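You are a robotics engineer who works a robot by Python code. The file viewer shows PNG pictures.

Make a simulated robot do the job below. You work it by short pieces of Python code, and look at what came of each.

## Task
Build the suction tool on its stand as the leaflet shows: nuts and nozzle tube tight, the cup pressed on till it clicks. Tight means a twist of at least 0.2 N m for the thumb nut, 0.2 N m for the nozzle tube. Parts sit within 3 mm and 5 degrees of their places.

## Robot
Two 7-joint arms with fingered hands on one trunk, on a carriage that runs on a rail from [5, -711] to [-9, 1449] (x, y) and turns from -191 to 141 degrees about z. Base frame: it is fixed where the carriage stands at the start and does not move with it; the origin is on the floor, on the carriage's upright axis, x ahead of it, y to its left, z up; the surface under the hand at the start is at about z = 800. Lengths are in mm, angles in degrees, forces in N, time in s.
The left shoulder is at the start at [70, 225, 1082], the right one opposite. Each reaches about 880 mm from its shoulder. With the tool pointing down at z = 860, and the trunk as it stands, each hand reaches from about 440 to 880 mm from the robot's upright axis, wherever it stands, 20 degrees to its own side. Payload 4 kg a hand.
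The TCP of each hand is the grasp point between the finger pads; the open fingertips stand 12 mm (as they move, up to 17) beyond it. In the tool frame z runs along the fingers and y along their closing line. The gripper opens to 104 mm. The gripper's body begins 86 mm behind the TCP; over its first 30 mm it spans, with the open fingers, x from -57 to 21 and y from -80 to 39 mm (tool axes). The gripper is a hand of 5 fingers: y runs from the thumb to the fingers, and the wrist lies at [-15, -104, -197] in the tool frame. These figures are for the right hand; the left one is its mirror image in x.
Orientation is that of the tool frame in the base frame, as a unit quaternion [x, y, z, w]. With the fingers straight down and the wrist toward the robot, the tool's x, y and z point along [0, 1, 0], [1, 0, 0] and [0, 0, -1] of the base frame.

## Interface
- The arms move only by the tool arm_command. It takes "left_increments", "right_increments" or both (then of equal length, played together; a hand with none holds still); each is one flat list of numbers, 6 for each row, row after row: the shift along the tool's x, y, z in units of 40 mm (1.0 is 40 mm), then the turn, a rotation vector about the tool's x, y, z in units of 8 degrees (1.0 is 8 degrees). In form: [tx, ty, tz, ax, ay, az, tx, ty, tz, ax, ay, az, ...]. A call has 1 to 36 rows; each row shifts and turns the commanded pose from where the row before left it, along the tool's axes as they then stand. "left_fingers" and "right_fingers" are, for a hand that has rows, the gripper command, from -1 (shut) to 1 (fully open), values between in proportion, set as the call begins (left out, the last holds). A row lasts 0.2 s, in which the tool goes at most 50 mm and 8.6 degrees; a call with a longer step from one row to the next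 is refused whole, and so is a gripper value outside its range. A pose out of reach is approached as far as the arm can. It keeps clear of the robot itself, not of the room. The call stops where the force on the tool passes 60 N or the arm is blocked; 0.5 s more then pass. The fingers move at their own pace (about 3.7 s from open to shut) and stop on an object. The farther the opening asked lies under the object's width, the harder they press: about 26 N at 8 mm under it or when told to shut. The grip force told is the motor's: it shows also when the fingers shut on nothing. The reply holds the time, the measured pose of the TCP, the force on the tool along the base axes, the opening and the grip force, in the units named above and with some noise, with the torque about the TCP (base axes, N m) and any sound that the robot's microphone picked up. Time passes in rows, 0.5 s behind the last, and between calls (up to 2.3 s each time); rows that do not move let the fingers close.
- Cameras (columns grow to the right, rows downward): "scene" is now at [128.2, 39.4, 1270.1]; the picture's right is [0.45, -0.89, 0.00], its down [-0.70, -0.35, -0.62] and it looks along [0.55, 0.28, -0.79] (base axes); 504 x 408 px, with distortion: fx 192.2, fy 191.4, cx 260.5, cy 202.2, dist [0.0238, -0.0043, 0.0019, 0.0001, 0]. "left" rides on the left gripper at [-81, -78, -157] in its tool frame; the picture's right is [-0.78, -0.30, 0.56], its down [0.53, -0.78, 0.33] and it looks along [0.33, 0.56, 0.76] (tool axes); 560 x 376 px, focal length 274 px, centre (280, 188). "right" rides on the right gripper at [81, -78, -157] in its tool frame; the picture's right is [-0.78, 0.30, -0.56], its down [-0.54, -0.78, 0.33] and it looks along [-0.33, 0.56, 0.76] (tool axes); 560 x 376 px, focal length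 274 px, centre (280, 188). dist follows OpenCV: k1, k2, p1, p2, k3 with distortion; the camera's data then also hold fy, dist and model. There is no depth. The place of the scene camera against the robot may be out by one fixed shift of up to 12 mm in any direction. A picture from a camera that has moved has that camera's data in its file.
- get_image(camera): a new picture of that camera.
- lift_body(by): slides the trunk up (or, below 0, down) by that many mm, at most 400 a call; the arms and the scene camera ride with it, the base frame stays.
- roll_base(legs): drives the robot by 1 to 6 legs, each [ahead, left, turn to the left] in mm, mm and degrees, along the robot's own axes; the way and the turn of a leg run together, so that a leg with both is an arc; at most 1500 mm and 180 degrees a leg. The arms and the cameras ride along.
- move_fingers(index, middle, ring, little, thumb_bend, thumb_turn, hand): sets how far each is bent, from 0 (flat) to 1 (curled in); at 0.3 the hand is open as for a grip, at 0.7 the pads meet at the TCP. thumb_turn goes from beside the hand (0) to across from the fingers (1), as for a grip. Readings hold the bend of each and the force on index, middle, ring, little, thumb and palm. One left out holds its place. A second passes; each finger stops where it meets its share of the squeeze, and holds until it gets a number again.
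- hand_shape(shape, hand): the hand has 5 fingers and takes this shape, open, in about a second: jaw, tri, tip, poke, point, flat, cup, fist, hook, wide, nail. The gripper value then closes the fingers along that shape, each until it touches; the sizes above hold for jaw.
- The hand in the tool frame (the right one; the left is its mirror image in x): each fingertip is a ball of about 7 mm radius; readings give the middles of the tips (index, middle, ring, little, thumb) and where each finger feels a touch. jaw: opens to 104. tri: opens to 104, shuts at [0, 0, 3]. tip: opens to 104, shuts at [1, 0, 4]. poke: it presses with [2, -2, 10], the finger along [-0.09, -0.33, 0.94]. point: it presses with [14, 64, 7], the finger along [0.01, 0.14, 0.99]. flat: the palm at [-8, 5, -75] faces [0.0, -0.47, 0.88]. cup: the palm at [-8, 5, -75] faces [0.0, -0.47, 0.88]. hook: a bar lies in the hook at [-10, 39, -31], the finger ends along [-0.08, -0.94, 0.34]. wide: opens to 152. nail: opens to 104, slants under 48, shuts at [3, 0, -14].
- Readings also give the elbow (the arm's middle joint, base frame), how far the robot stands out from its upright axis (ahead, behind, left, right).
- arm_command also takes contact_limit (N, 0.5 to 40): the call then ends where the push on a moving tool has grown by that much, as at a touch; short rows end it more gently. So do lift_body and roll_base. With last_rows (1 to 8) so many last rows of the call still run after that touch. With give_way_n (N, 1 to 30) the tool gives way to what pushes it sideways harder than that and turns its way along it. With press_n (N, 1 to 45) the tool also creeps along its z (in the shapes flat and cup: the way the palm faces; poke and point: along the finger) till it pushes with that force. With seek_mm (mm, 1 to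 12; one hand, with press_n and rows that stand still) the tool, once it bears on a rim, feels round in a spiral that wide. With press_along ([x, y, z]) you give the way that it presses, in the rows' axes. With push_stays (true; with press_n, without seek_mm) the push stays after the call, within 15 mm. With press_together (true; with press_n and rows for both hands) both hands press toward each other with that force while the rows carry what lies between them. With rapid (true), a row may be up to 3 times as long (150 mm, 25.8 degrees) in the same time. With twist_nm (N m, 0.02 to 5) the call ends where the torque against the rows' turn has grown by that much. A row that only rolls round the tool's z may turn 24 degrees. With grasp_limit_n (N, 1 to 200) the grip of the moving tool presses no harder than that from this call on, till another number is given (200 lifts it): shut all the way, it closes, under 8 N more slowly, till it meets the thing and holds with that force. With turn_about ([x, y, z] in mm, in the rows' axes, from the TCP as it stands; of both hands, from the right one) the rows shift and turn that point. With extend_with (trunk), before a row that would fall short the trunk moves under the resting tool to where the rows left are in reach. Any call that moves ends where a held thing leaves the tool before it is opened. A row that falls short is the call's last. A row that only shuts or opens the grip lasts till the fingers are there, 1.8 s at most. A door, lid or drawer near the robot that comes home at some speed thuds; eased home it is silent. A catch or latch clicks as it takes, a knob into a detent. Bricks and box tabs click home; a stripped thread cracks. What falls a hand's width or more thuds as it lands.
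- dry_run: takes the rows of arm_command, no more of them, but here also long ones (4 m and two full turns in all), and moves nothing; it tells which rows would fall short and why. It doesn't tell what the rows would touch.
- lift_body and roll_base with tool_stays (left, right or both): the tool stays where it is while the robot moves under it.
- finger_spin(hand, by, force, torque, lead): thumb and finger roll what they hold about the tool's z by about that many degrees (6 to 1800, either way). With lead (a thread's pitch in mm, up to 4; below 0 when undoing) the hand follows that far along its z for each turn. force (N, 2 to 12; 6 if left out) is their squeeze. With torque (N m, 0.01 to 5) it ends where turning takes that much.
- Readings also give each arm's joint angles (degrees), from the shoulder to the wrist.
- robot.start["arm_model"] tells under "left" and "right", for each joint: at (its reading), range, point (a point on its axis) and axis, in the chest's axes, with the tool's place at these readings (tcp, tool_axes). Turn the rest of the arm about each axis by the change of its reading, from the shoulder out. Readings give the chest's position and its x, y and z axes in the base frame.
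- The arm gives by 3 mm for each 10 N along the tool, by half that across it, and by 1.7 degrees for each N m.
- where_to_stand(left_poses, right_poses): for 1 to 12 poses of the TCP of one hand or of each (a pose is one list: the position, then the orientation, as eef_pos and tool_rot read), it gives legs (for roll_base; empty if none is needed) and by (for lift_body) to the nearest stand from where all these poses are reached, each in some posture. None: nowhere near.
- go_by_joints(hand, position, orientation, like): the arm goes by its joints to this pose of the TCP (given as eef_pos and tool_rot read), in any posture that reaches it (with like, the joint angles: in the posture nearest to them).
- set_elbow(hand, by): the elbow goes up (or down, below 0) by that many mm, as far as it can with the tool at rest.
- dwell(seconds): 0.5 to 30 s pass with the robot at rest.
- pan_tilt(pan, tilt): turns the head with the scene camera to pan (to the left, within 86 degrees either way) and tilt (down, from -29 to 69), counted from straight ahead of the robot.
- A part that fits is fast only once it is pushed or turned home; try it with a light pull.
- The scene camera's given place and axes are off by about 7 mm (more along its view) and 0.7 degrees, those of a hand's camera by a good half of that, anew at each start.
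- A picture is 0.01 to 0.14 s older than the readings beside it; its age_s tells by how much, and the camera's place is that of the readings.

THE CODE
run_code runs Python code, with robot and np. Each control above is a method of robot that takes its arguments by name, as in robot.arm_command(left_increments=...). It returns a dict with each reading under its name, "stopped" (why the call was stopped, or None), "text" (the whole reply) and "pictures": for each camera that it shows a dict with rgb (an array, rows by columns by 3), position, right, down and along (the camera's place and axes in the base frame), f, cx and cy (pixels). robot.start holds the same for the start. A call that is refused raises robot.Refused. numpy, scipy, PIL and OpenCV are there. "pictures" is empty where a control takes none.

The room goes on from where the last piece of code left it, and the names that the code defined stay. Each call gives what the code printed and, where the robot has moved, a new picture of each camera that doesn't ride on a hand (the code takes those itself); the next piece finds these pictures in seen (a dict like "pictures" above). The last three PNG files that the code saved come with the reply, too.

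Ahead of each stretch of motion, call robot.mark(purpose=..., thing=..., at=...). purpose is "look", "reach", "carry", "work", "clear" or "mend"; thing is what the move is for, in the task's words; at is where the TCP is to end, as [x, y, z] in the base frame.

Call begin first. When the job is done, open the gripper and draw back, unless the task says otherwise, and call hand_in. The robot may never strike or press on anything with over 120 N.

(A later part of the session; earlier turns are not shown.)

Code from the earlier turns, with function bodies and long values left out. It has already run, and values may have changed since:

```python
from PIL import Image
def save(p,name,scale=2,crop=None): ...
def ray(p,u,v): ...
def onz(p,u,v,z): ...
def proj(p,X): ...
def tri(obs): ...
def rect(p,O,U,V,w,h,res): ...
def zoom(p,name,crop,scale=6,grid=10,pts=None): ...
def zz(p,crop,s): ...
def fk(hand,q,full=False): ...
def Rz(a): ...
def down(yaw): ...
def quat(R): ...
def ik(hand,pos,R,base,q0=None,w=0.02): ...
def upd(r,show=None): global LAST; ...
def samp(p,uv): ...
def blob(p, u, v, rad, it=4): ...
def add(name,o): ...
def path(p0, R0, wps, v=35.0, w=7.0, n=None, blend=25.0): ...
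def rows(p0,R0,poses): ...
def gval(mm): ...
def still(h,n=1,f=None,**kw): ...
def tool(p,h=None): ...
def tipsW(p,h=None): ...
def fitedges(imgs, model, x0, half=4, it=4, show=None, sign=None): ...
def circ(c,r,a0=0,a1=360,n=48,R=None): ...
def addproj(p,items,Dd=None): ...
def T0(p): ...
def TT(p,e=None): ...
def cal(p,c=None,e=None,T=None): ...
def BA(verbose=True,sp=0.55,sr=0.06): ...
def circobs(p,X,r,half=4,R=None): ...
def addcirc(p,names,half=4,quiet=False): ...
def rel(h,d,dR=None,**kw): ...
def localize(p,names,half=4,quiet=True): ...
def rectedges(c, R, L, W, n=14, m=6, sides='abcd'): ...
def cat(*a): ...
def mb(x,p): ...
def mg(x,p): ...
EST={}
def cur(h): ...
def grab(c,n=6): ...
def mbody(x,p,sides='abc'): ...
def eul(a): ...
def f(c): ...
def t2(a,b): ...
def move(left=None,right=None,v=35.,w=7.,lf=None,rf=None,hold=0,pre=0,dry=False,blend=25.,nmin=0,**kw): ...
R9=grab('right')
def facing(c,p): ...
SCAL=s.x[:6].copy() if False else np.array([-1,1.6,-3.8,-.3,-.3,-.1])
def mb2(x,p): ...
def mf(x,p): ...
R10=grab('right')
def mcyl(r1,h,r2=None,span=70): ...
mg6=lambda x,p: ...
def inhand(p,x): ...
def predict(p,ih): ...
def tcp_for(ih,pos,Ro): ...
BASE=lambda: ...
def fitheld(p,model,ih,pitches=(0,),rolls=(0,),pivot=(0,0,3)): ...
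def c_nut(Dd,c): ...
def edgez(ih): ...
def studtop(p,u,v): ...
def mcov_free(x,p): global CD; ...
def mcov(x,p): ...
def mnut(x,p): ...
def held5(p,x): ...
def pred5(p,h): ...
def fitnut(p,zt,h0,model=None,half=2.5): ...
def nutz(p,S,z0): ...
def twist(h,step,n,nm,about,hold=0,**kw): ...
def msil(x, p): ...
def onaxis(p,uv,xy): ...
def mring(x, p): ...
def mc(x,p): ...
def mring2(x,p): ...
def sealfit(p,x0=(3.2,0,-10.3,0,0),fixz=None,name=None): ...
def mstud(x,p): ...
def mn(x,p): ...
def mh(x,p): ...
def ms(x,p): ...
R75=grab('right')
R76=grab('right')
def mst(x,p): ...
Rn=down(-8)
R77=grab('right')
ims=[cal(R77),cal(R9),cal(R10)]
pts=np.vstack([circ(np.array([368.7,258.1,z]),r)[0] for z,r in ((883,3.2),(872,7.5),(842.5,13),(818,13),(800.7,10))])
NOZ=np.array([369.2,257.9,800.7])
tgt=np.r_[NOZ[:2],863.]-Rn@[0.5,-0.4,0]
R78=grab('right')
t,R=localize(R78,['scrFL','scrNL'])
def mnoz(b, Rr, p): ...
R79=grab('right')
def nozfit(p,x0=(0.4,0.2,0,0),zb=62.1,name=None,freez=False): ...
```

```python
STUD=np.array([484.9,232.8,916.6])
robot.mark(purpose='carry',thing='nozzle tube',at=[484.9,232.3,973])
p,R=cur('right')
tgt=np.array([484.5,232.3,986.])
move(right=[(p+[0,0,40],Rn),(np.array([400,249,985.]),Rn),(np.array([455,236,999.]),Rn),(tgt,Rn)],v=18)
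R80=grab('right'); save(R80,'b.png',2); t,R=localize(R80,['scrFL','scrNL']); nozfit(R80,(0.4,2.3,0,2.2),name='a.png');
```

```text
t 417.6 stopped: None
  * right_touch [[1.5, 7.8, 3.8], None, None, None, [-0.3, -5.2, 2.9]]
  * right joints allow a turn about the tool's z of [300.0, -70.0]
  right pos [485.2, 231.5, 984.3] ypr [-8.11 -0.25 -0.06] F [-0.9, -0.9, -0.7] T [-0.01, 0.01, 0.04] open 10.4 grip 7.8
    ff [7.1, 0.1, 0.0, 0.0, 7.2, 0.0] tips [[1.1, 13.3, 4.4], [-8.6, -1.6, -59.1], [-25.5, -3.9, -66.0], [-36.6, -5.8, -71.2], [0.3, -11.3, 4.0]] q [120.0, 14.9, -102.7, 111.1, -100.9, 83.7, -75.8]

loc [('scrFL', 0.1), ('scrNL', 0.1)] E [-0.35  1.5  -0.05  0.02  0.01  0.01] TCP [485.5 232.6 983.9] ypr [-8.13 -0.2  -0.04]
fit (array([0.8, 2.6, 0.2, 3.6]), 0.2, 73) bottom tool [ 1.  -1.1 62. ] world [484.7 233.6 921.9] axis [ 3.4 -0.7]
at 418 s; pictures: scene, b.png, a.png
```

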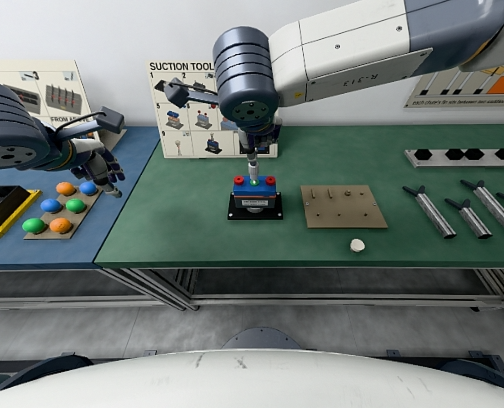

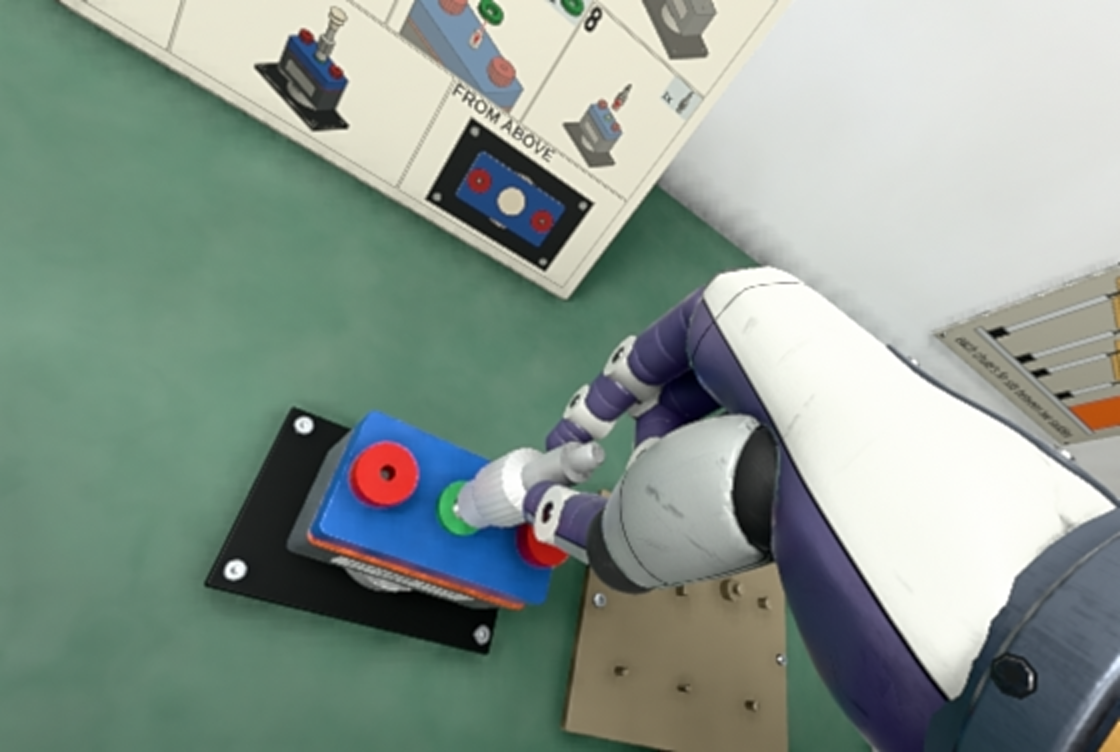

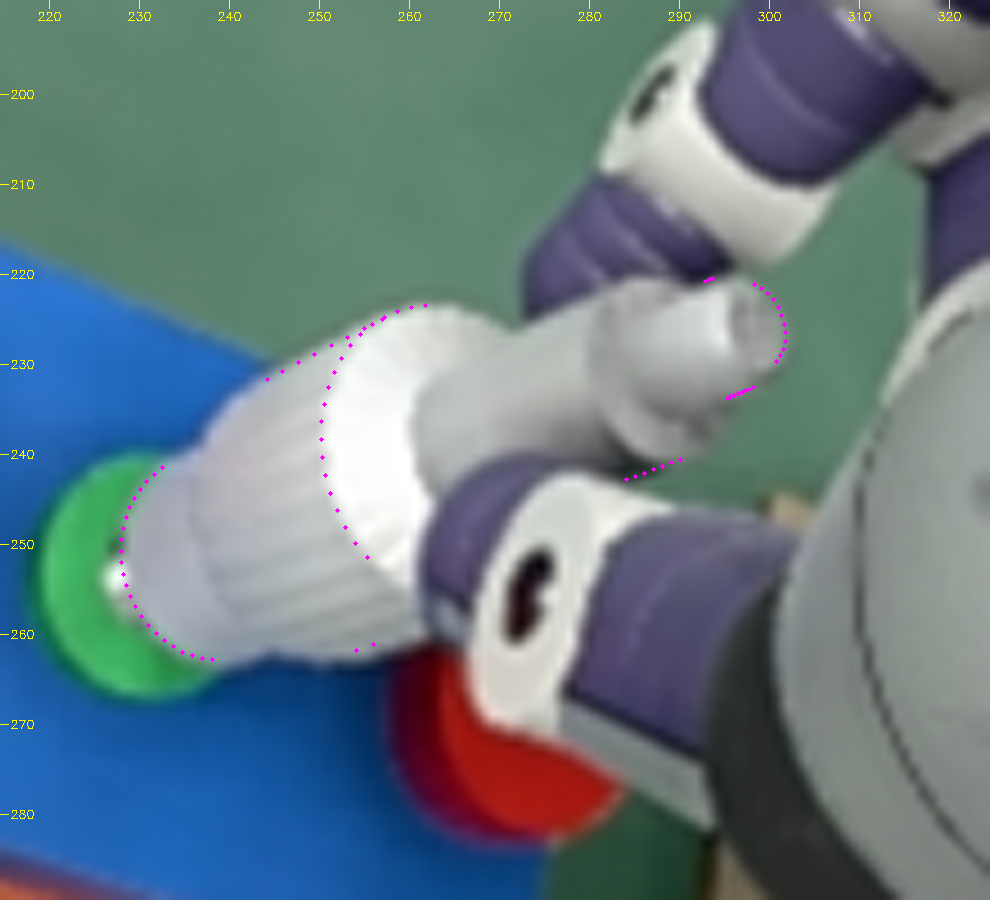

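```python
p,R=cur('right')
move(right=[(p+[0.1,-0.7,-4],R),(p+[0,-0.7,-7.5],R),(p+[-2.2,-0.3,-10],R),(p+[-3.0,-0.1,-15],R)],v=1.8,blend=1,contact_limit=2.5)
R81=grab('right'); t,R=localize(R81,['scrFL','scrNL']); nozfit(R81,(0.8,2.5,0,1.5),name='a.png');
S=grab('scene'); zoom(S,'b.png',(225,140,285,200),14)
```

```text
t 419.6 stopped: stopped in row 7 (right hand): the force on the tool changed by as much as was asked; the commanded pose now lies on the row's line, as far along as the tool got
  * right_touch [[1.3, 7.3, 3.7], None, None, None, [1.0, -5.9, 3.2]]
  * right joints allow a turn about the tool's z of [300.0, -70.0]
  * stopped in row 7 (right hand) the force on the tool changed by as much as was asked; the commanded pose now lies on the row's line, as far along as the tool got
  right pos [484.2, 230.7, 976.8] ypr [-8.19 -0.32  0.02] F [0.5, 0.1, -0.3] T [-0.01, -0.02, 0.01] open 10.0 grip 8.2
    ff [7.4, 0.0, 0.0, 0.1, 7.3, 0.1] tips [[0.5, 12.4, 3.2], [-8.6, -1.6, -59.1], [-25.5, -3.9, -66.0], [-36.6, -5.8, -71.2], [1.5, -10.6, 4.1]] q [119.5, 14.9, -103.2, 111.7, -101.9, 83.4, -74.9]

loc [('scrFL', 0.1), ('scrNL', 0.0)] E [-0.23  0.69 -0.13  0.01  0.01  0.  ] TCP [484.6 231.6 976.7] ypr [-8.23 -0.31  0.13]
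fit (array([0.9, 1.9, 0.2, 0.1]), 0.22, 68) bottom tool [ 1.   1.9 62.1] world [486.9 232.4 914.6] axis [-0.3 -0.3]
at 420 s; pictures: scene, a.png, b.png
```

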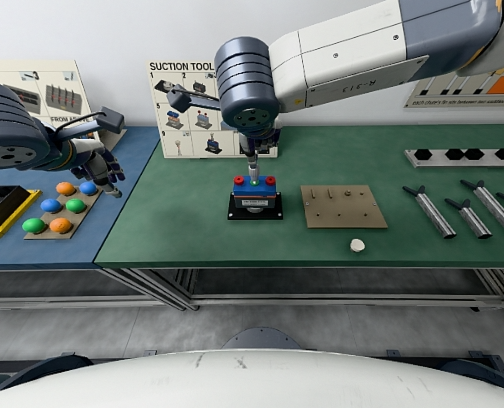

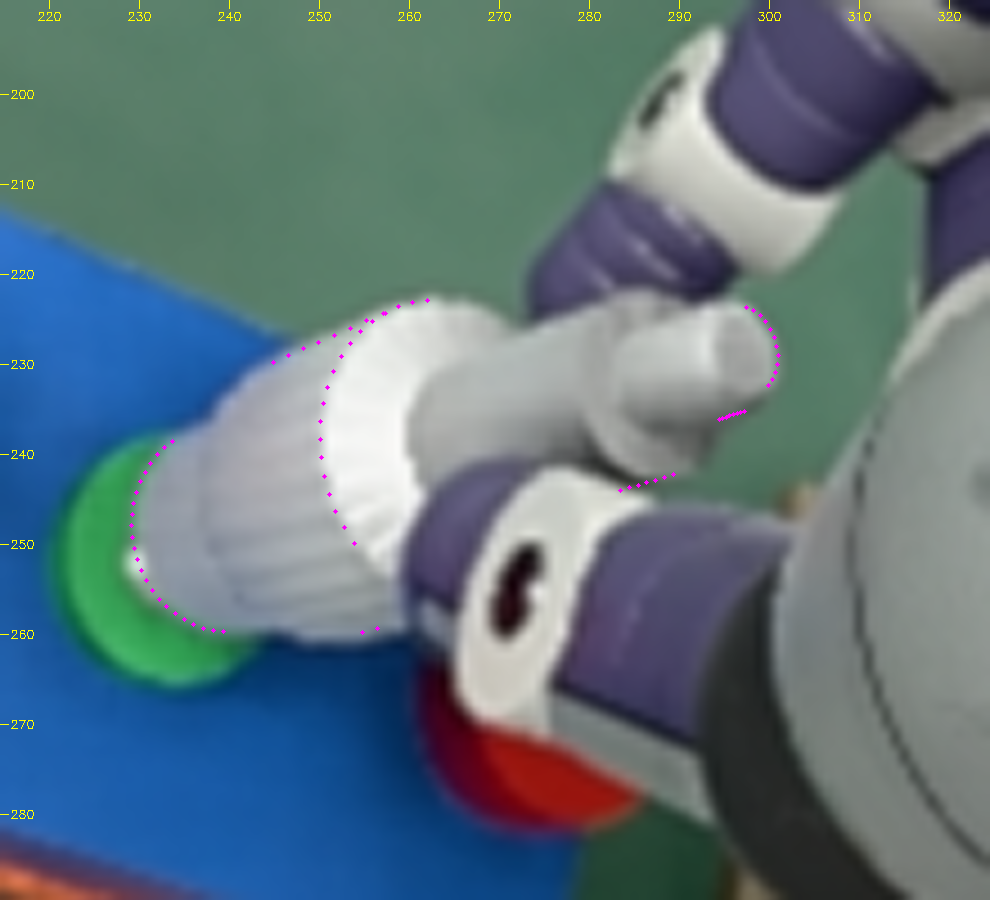

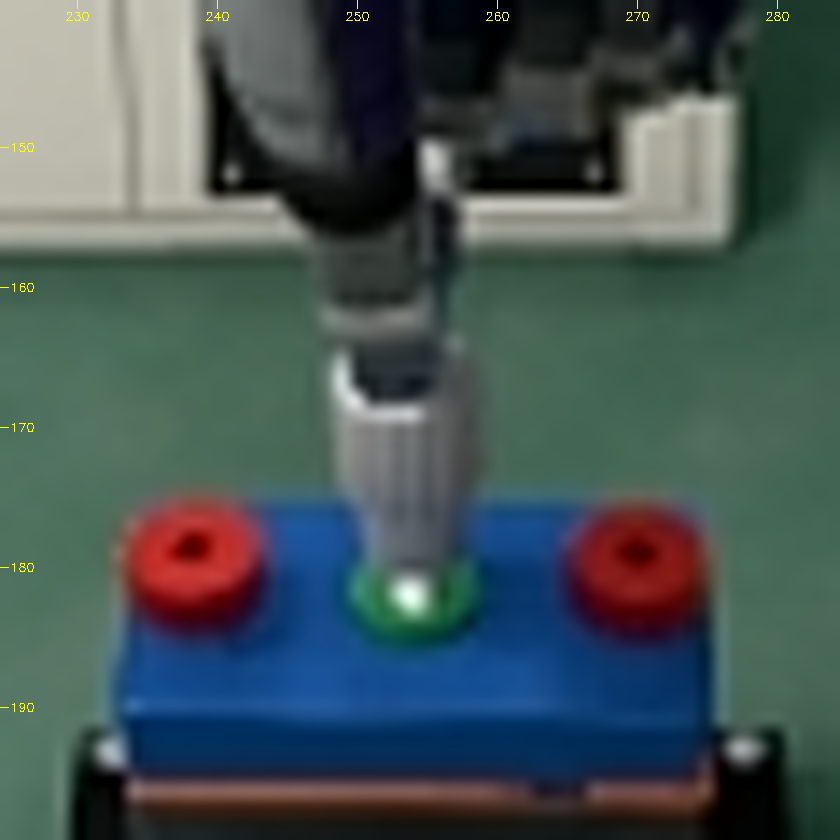

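```python
for p in (R80,R81):
    a=facing(STUD,cal(p))
    print(fitedges([cal(p)],lambda x,q:circ(np.array([x[0],x[1],905.7]),12.2,a-80,a+80,30),[485.4,232.4],2,5), fitedges([cal(p)],mn,[484.2,273.8],2,4))
for p,x0 in ((R78,(.4,-.3,0,0)),(R79,(.4,2.3,0,2.2)),(R80,(.8,2.6,0,3.6)),(R81,(.9,1.9,0,0))): nozfit(p,x0,freez=True)
pts=np.vstack([circ(np.r_[STUD[:2],z],r)[0] for z,r in ((905.7,4.85),(914.6,9.8))])
a=zoom(cal(R81),'t.png',(215,230,255,272),20,pts=pts); b=zoom(cal(R80),'t.png',(215,230,255,272),20,pts=pts[:48])
Image.fromarray(np.hstack([a,b])).save('a.png')
pts=np.vstack([circ(np.r_[STUD[:2],z],r)[0] for z,r in ((905.7,12.2),(914.6,9.8),(956.9,12.7))])
zoom(cal(S,SCAL),'b.png',(240,158,270,190),28,pts=pts)
PL=grab('left'); save(PL,'c.png',2)
```

```text
(array([485.8, 232.5]), 0.09, 30) (array([484.5, 273.4]), 0.29, 58)
(array([485.4, 232.4]), 0.09, 30) (array([484.3, 273.4]), 0.21, 59)
fit (array([-0. ,  0. ,  0.1, -0.3, 62.9]), 0.13, 97) bottom tool [ 0.1  0.4 62.9] world [369.2 257.8 799.9] axis [-0.2 -0.2]
fit (array([ 0.2,  2.5,  0.3,  2.2, 62.5]), 0.11, 79) bottom tool [ 0.5  0.2 62.5] world [369.4 257.4 800.3] axis [ 2.3 -0.6]
fit (array([ 0.5,  2.9,  0.3,  3.8, 62.7]), 0.2, 74) bottom tool [ 0.8 -1.  62.5] world [484.8 233.4 921.3] axis [ 3.5 -0.8]
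fit (array([ 0.5,  2.4,  0.3,  0.3, 62.9]), 0.2, 73) bottom tool [ 0.8  2.1 62.9] world [487.1 232.1 913.8] axis [-0.  -0.4]
at 420 s; pictures: a.png, b.png, c.png
```

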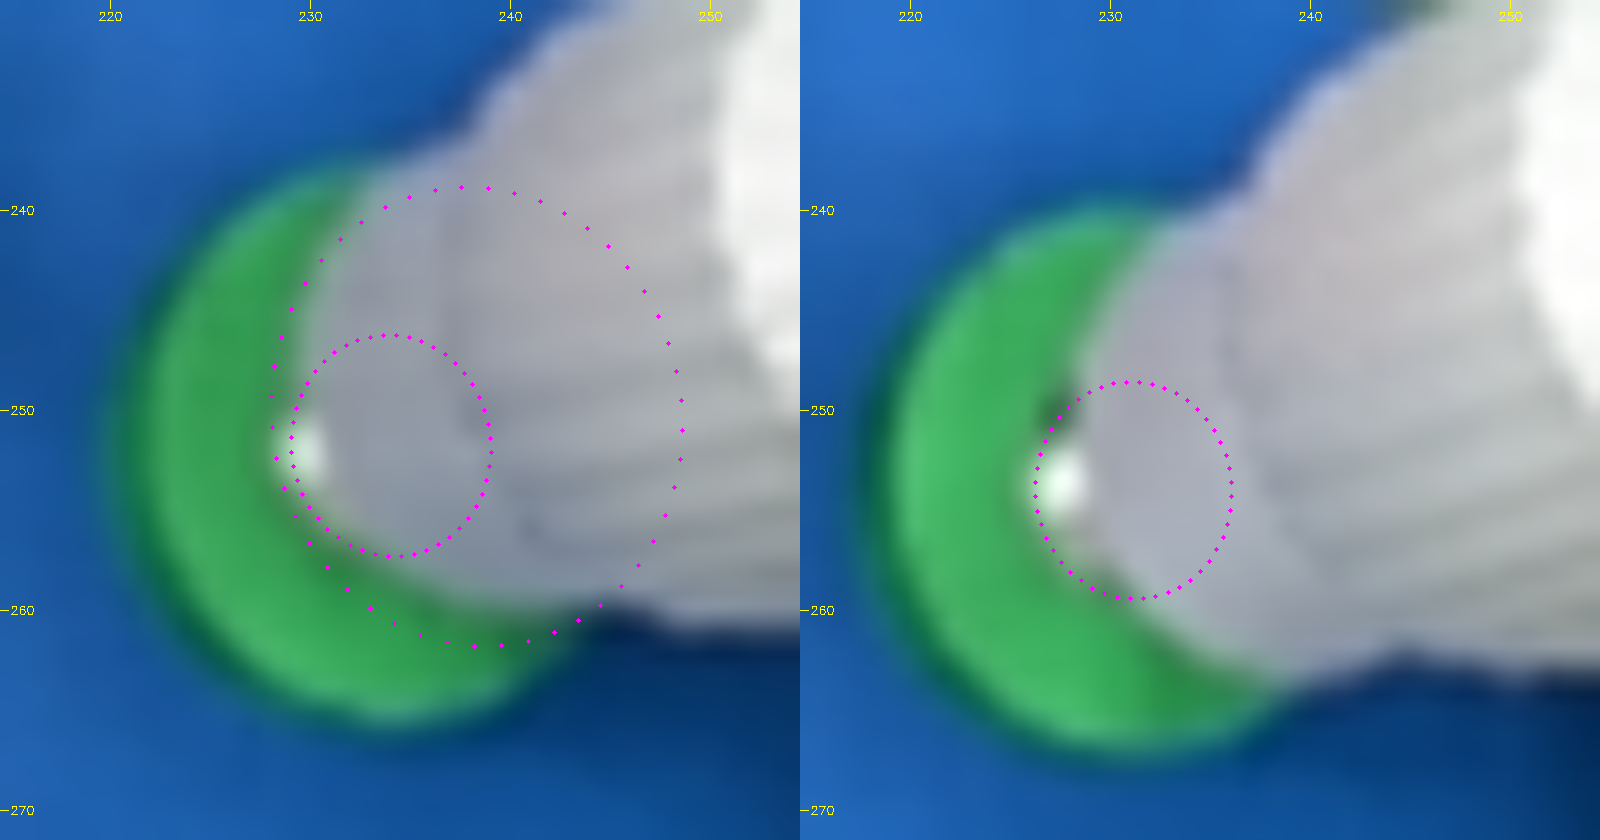

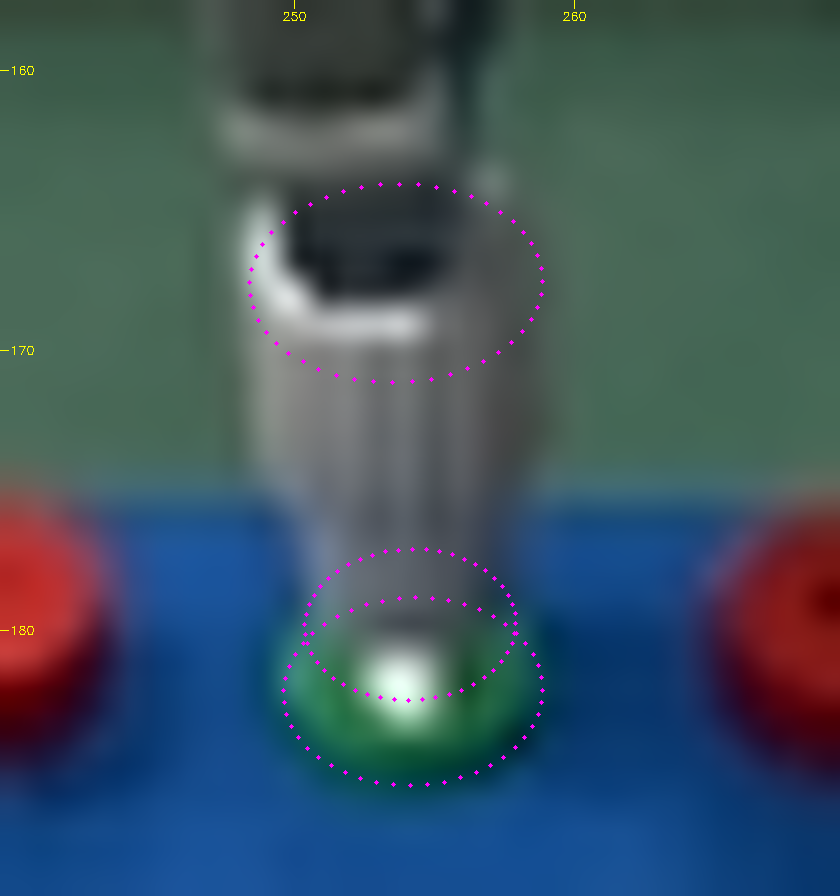

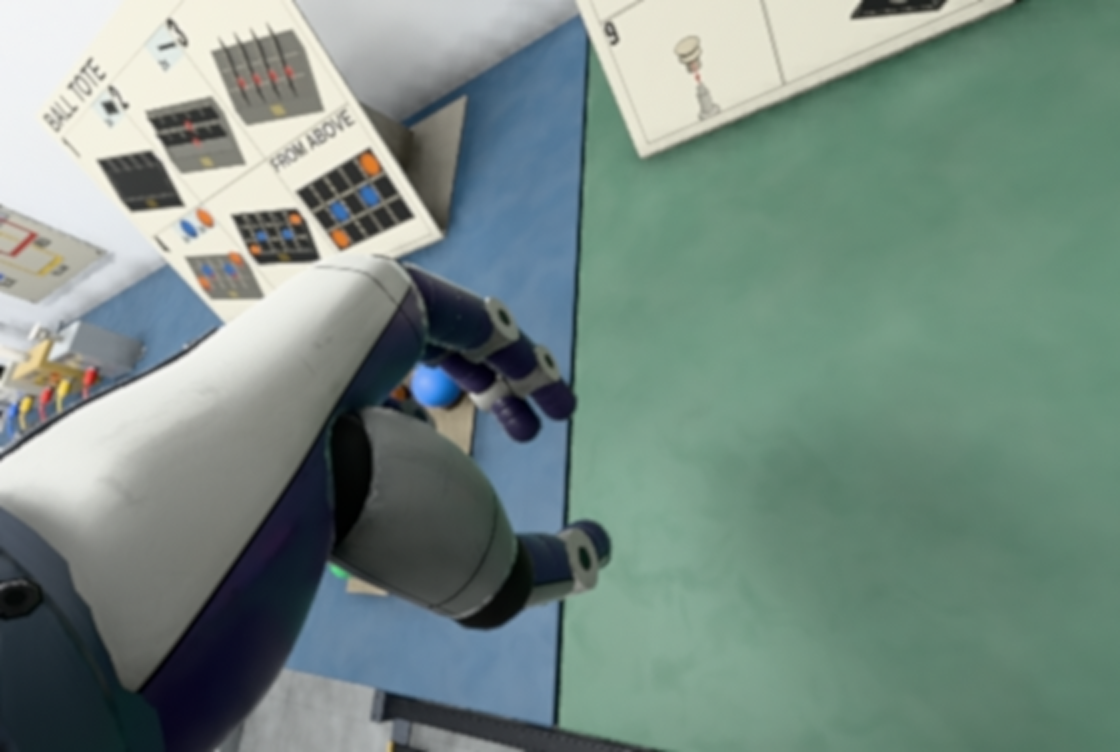

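```python
EST['right']=R81
p,R=cur('right')
move(right=[(p+[-2.0,0.4,0],R),(p+[-2.1,0.4,-7],R)],v=1.5,blend=0.5,contact_limit=3)
R82=grab('right'); t,R=localize(R82,['scrFL','scrNL']); nozfit(R82,(0.8,2,0,0),freez=True); nozfit(R82,(0.8,2,0,0),name='a.png');
S=grab('scene'); zoom(S,'b.png',(225,140,285,200),14)
```

```text
t 421.8 stopped: stopped in row 8 (right hand): the force on the tool changed by as much as was asked; the commanded pose now lies on the row's line, as far along as the tool got
  * right_touch [[1.0, 8.0, 3.0], None, None, None, [-0.1, -5.4, 3.0]]
  * right joints allow a turn about the tool's z of [300.0, -70.0]
  * stopped in row 8 (right hand) the force on the tool changed by as much as was asked; the commanded pose now lies on the row's line, as far along as the tool got
  right pos [483.4, 231.7, 972.2] ypr [-8.19 -0.32  0.02] F [-0.4, 1.2, 1.0] T [0.02, 0.02, -0.03] open 10.5 grip 7.7
    ff [8.0, 0.1, 0.0, 0.0, 7.9, 0.1] tips [[0.9, 13.1, 3.8], [-8.6, -1.6, -59.1], [-25.5, -3.9, -66.0], [-36.6, -5.8, -71.2], [1.5, -10.6, 4.1]] q [119.1, 14.8, -103.5, 112.2, -102.4, 83.4, -74.2]

loc [('scrFL', 0.1), ('scrNL', 0.0)] E [-0.29  0.26 -0.14  0.01  0.01  0.01] TCP [483.1 231.8 972.4] ypr [-8.14 -0.35  0.04]
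fit (array([ 0.3,  2.9,  0.2,  0.9, 62.6]), 0.19, 78) bottom tool [ 0.6  2.  62.6] world [485.5 232.1 909.8] axis [ 0.5 -0.4]
fit (array([0.6, 2.6, 0.1, 0.8]), 0.19, 78) bottom tool [ 0.7  1.8 62.1] world [485.4 232.3 910.3] axis [ 0.5 -0.2]
at 422 s; pictures: scene, a.png, b.png
```

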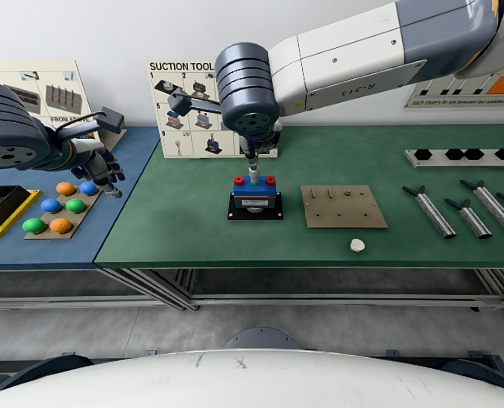

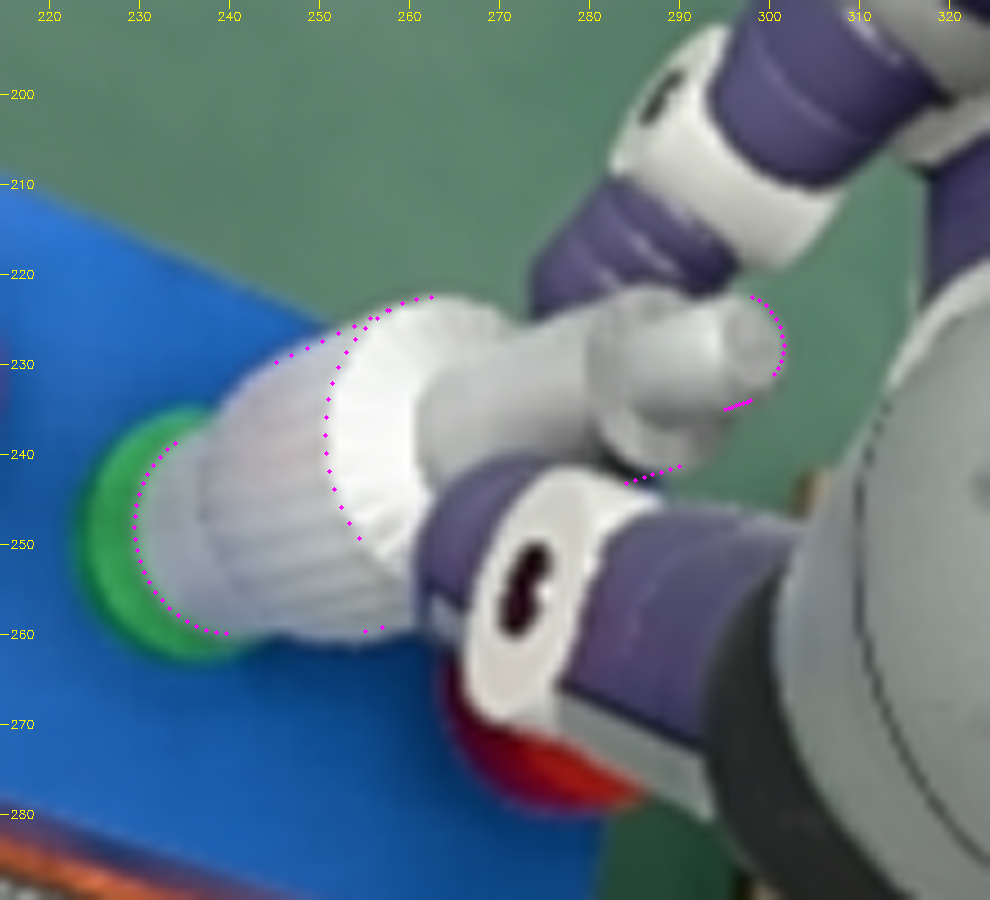

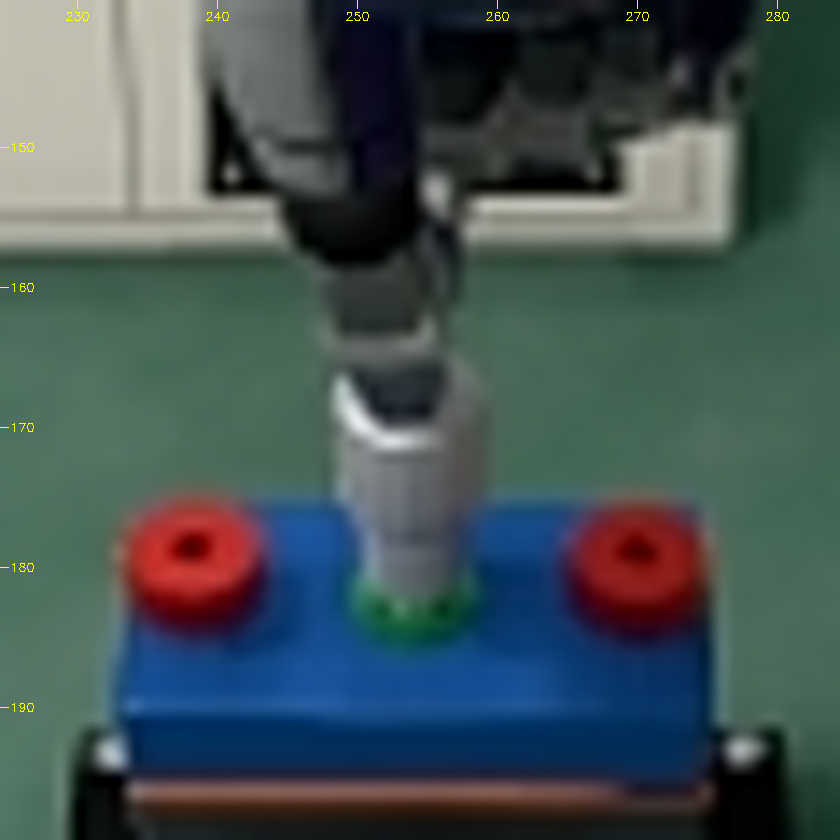

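```python
robot.mark(purpose='work',thing='nozzle tube',at=[483.4,231.7,968])
r=upd(robot.finger_spin(hand='right',by=720,lead=1.5,torque=0.03),'right'); print(r['text'][:300])
R83=grab('right'); t,R=localize(R83,['scrFL','scrNL']); nozfit(R83,(0.8,2,0,0),freez=True,name='a.png');
S=grab('scene'); zoom(S,'b.png',(225,140,285,200),14)
```

```text
t 455.9 stopped: None
  * fingers rolled 720.0
  * strokes 17
  right pos [482.1, 231.3, 968.7] ypr [-8.19 -0.32  0.02] F [-0.8, 0.4, 0.5] T [0.04, 0.01, 0.01] open 18.9 grip 0.0
    ff [0.1, 0.0, 0.0, 0.0, 0.0, 0.0] tips [[5.7, 15.9, 3.9], [-8.0, -3.6, -51.0], [-24.9, -5.2, -58.3], [-36.9, -6.8, -65.3], [-3.5, -15.2, 3.0]] q [118.9, 14.8, -103.7, 112.6, -102.8, 83.3, -73.8]
time_s: 455.9
left_eef_pos: [423.4, 531.9, 959.2]
left_tool_rot: [0.536, 0.844, -0.001, 0.0]
left_ft_force: [-0.7, -0.5, 0.5]
left_wrist_torque: [0.0, -0.01, 0.0]
left_opening: 36.8
left_grip_force: 0.0
left_shape: tri
left_bend: [0.56, 0.56, 0.95, 0.96, 0.55, 1.0]
left_finger forces: [0.0, 0.0, 0.0

loc [('scrFL', 0.1), ('scrNL', 0.1)] E [-0.72 -0.36 -0.15 -0.01  0.02  0.02] TCP [482.1 231.1 969.5] ypr [-8.18 -0.32  0.07]
fit (array([ 1.2,  3.2,  0.2,  0.6, 62.4]), 0.19, 87) bottom tool [ 1.4  2.6 62.4] world [485.2 232.2 907.1] axis [ 0.2 -0.3]
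at 456 s; pictures: scene, a.png, b.png
```

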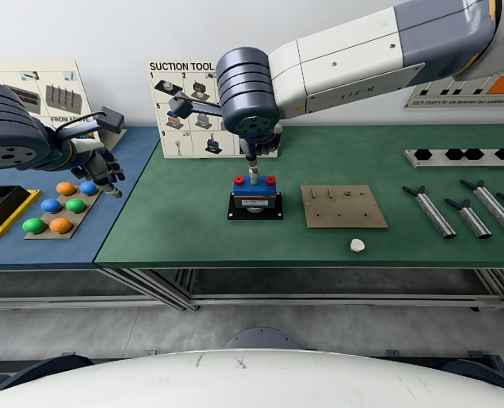

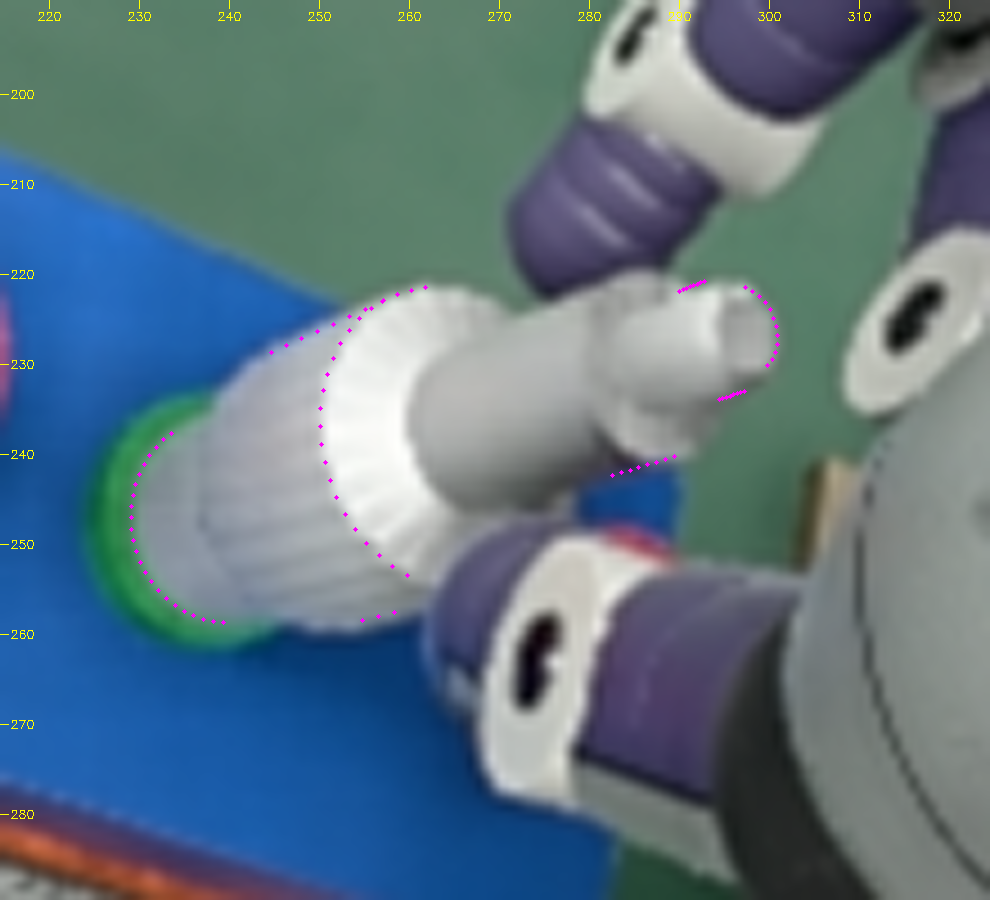

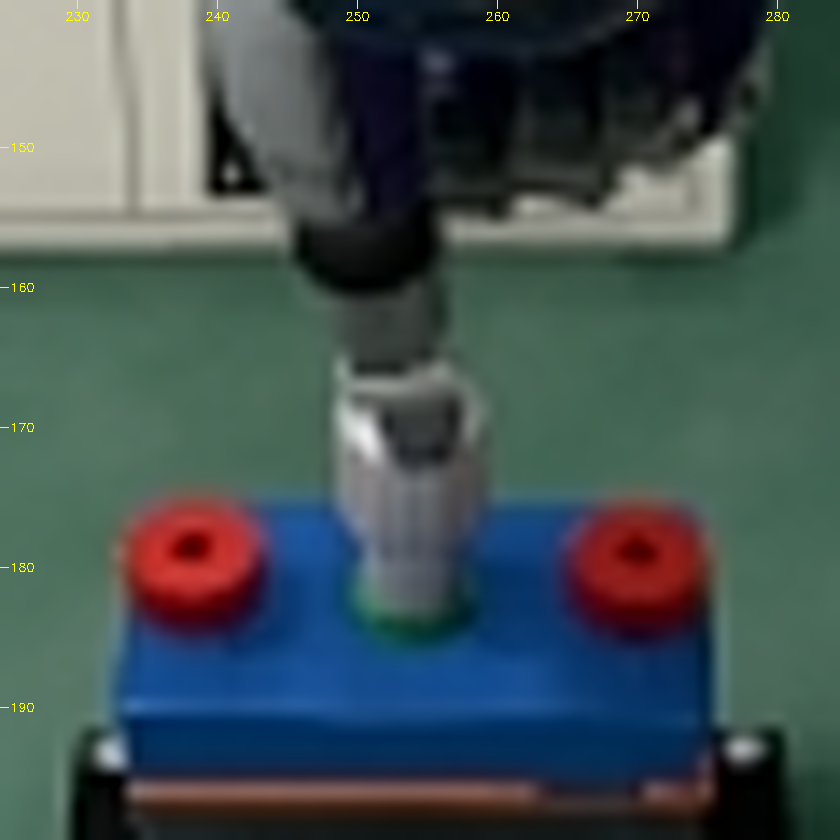

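```python
r=upd(robot.finger_spin(hand='right',by=500,lead=1.5,torque=0.03),'right')
R84=grab('right'); t,R=localize(R84,['scrFL','scrNL']); nozfit(R84,(1,3,0,0),freez=True,name='a.png');
S=grab('scene'); zoom(S,'b.png',(225,140,285,200),14)
```

```text
t 461.0 stopped: the twist at the wrist rose to the torque asked for
  * left_mean force [-0.02, -0.06, 0.02]
  * right_mean force [0.1, -0.76, 0.29]
  * fingers rolled 50.0
  * strokes 1
  right pos [482.2, 231.5, 968.9] ypr [-8.19 -0.32  0.02] F [1.3, 0.9, -0.1] T [0.0, -0.02, -0.01] open 17.7 grip 0.1
    ff [0.0, 0.0, 0.0, 0.0, 0.1, 0.1] tips [[-0.3, 18.3, 3.7], [-8.0, -3.6, -51.0], [-24.7, -5.8, -59.1], [-37.1, -6.8, -65.4], [0.1, -15.9, 3.6]] q [118.9, 14.8, -103.7, 112.6, -102.8, 83.3, -73.8]

loc [('scrFL', 0.1), ('scrNL', 0.1)] E [-0.75 -0.44 -0.16 -0.01  0.02  0.01] TCP [482.1 231.2 969.7] ypr [-8.18 -0.34  0.08]
fit (array([ 1.1,  3.3,  0.2,  0.7, 62.8]), 0.19, 73) bottom tool [ 1.2  2.5 62.8] world [485.2 232.1 906.9] axis [ 0.3 -0.3]
at 461 s; pictures: scene, a.png, b.png
```

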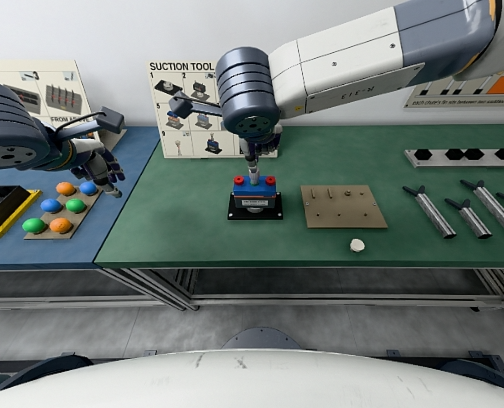

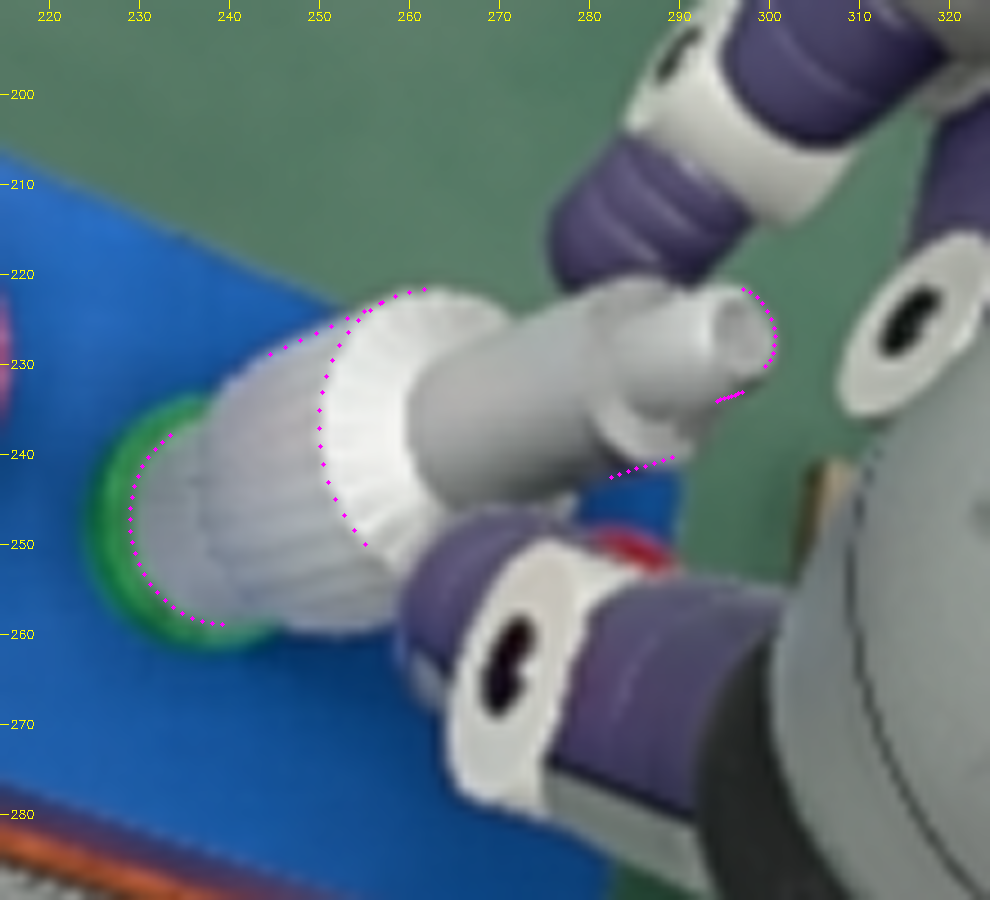

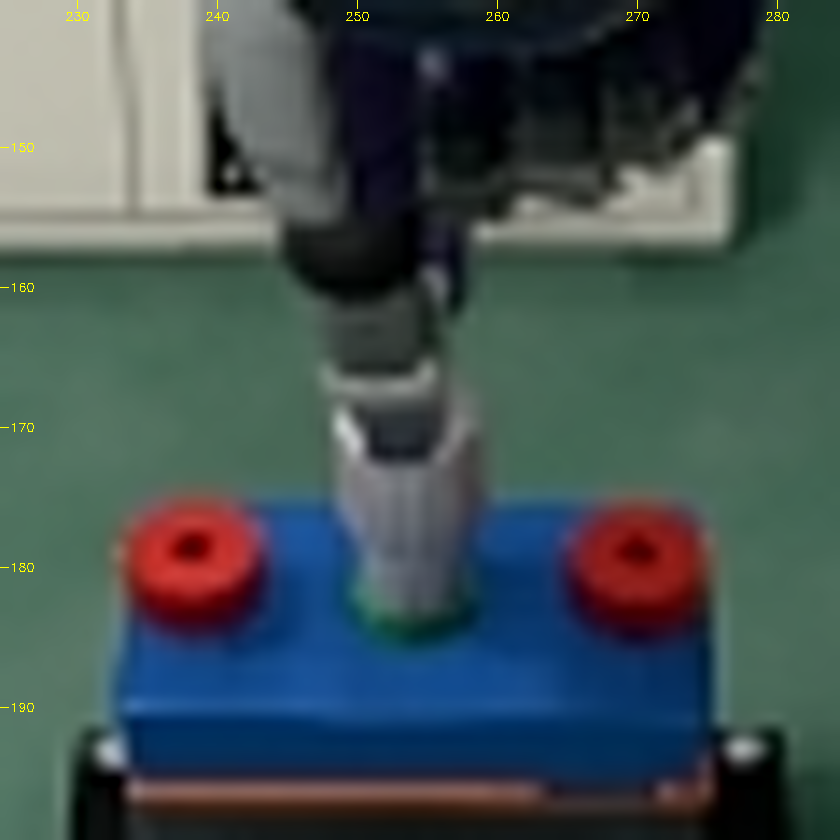

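```python
def msl(x,q):
    a=facing(STUD,q); return circ(np.array([x[0],x[1],x[2]]),x[3],a-120,a+120,40)
print('seal top',fitedges([cal(R76),cal(R77)],msl,[485.4,232.4,905.7,12.2],2,5))
def msb(x,q):
    a=facing(STUD,q); return cat(circ(np.array([x[0],x[1],901.6+x[2]]),12.2,a-120,a+120,40),circ(np.array([x[0],x[1],901.6]),12.2,a-50,a+50,20))
print('seal thickness',fitedges([cal(R76)],msb,[485.4,232.4,4.2],1.5,5),fitedges([cal(R77)],msb,[485.4,232.4,4.2],1.5,5))
print('stud top',fitedges([cal(R76),cal(R77),cal(R75)],lambda x,q:circ(np.array(x[:3]),x[3]),[484.9,232.8,916.5,4.1],2,5))
for p in (R82,R83,R84):
    q=cal(p); a=facing(STUD,q)
    f1=fitedges([q],lambda x,_:circ(np.array([x[0],232.7,x[1]]),9.8,a-75,a+75,30),[485,907.5 if p is not R82 else 910.5],1.5,4)
    f2=fitedges([q],lambda x,_:circ(np.array([x[0],232.7,x[1]+42.3]),12.7,a-100,a+45,30),[485,907.5 if p is not R82 else 910.5],1.5,4)
    f3=fitedges([q],lambda x,_:circ(np.array([x[0],232.4,x[1]]),12.2,a-75,a+75,30),[485.4,905.7],1.5,4)
    print(f1,f2,f3)
q=cal(R78); a=facing(NOZ,q)
print(fitedges([q],lambda x,_:circ(np.array([x[0],258.0,x[1]]),9.8,a-75,a+75,30),[369,800.7],1.5,4),fitedges([q],lambda x,_:circ(np.array([x[0],258.0,x[1]+42.3]),12.7,a-100,a+45,30),[369,800.7],1.5,4))
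zoom(R84,'a.png',(215,226,255,268),20)
```

```text
seal top (array([485.1, 233. , 907.2,  12.1]), 0.09, 80)
seal thickness (array([485.7, 232.1,   4. ]), 0.09, 51) (array([486.5, 232.2,   4.4]), 0.09, 60)
stud top (array([483.9, 233.4, 917.9,   4.1]), 0.28, 131)
(array([484.9, 911.6]), 0.1, 30) (array([485. , 912.1]), 0.11, 28) (array([485.9, 905. ]), 0.1, 22)
(array([484.7, 908.7]), 0.09, 30) (array([484.8, 909.1]), 0.11, 29) (array([485.7, 905.8]), 0.18, 19)
(array([484.6, 908.6]), 0.1, 28) (array([484.6, 909. ]), 0.19, 29) (array([485.7, 905.9]), 0.08, 14)
(array([368.9, 800.6]), 0.1, 30) (array([368.9, 800.7]), 0.1, 29)
at 461 s; pictures: a.png
```

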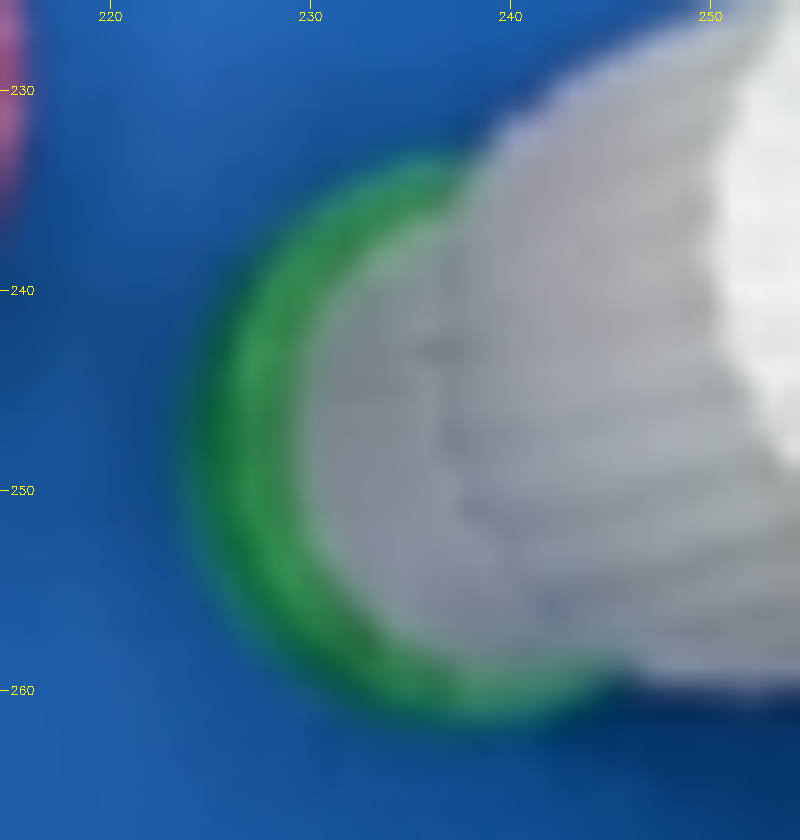

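```python
r=upd(robot.finger_spin(hand='right',by=540,lead=1.5,torque=0.04,force=7.5),'right')
R85=grab('right'); t,R=localize(R85,['scrFL','scrNL']); nozfit(R85,(1,3,0,0),freez=True,name='a.png');
def nozz(p):
    q=cal(p); a=facing(STUD,q)
    print(fitedges([q],lambda x,_:circ(np.array([x[0],232.7,x[1]]),9.8,a-75,a+75,30),[485,907.5],1.5,4),fitedges([q],lambda x,_:circ(np.array([x[0],232.7,x[1]+42.3]),12.7,a-100,a+45,30),[485,907.5],1.5,4))
nozz(R85)
```

```text
t 479.7 stopped: the twist at the wrist rose to the torque asked for
  * left_mean force [0.02, -0.04, 0.12]
  * right_mean force [1.41, -0.68, 0.22]
  * fingers rolled 361.0
  * strokes 8
  right pos [483.3, 230.5, 968.1] ypr [-8.19 -0.32  0.02] F [-0.6, -0.2, -0.4] T [0.0, -0.01, 0.01] open 19.6 grip 0.0
    ff [0.0, 0.0, 0.0, 0.1, 0.0, 0.0] tips [[1.3, 16.9, 5.0], [-9.3, -2.8, -50.6], [-24.7, -5.8, -59.1], [-35.9, -6.9, -65.3], [1.1, -16.1, 3.3]] q [118.8, 14.8, -103.8, 112.5, -102.8, 83.3, -73.7]

loc [('scrFL', 0.1), ('scrNL', 0.0)] E [-1.21  0.12 -0.18  0.    0.02  0.01] TCP [482.3 231.3 968.9] ypr [-8.19 -0.33  0.09]
fit (array([ 0.7,  3.2,  0.4,  0.5, 64.2]), 0.19, 66) bottom tool [ 1.1  2.7 64.2] world [485.5 232.  904.7] axis [ 0.1 -0.5]
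(array([484.4, 906.8]), 0.11, 24) (array([484.6, 907.2]), 0.2, 29)
at 480 s; pictures: scene, a.png
```

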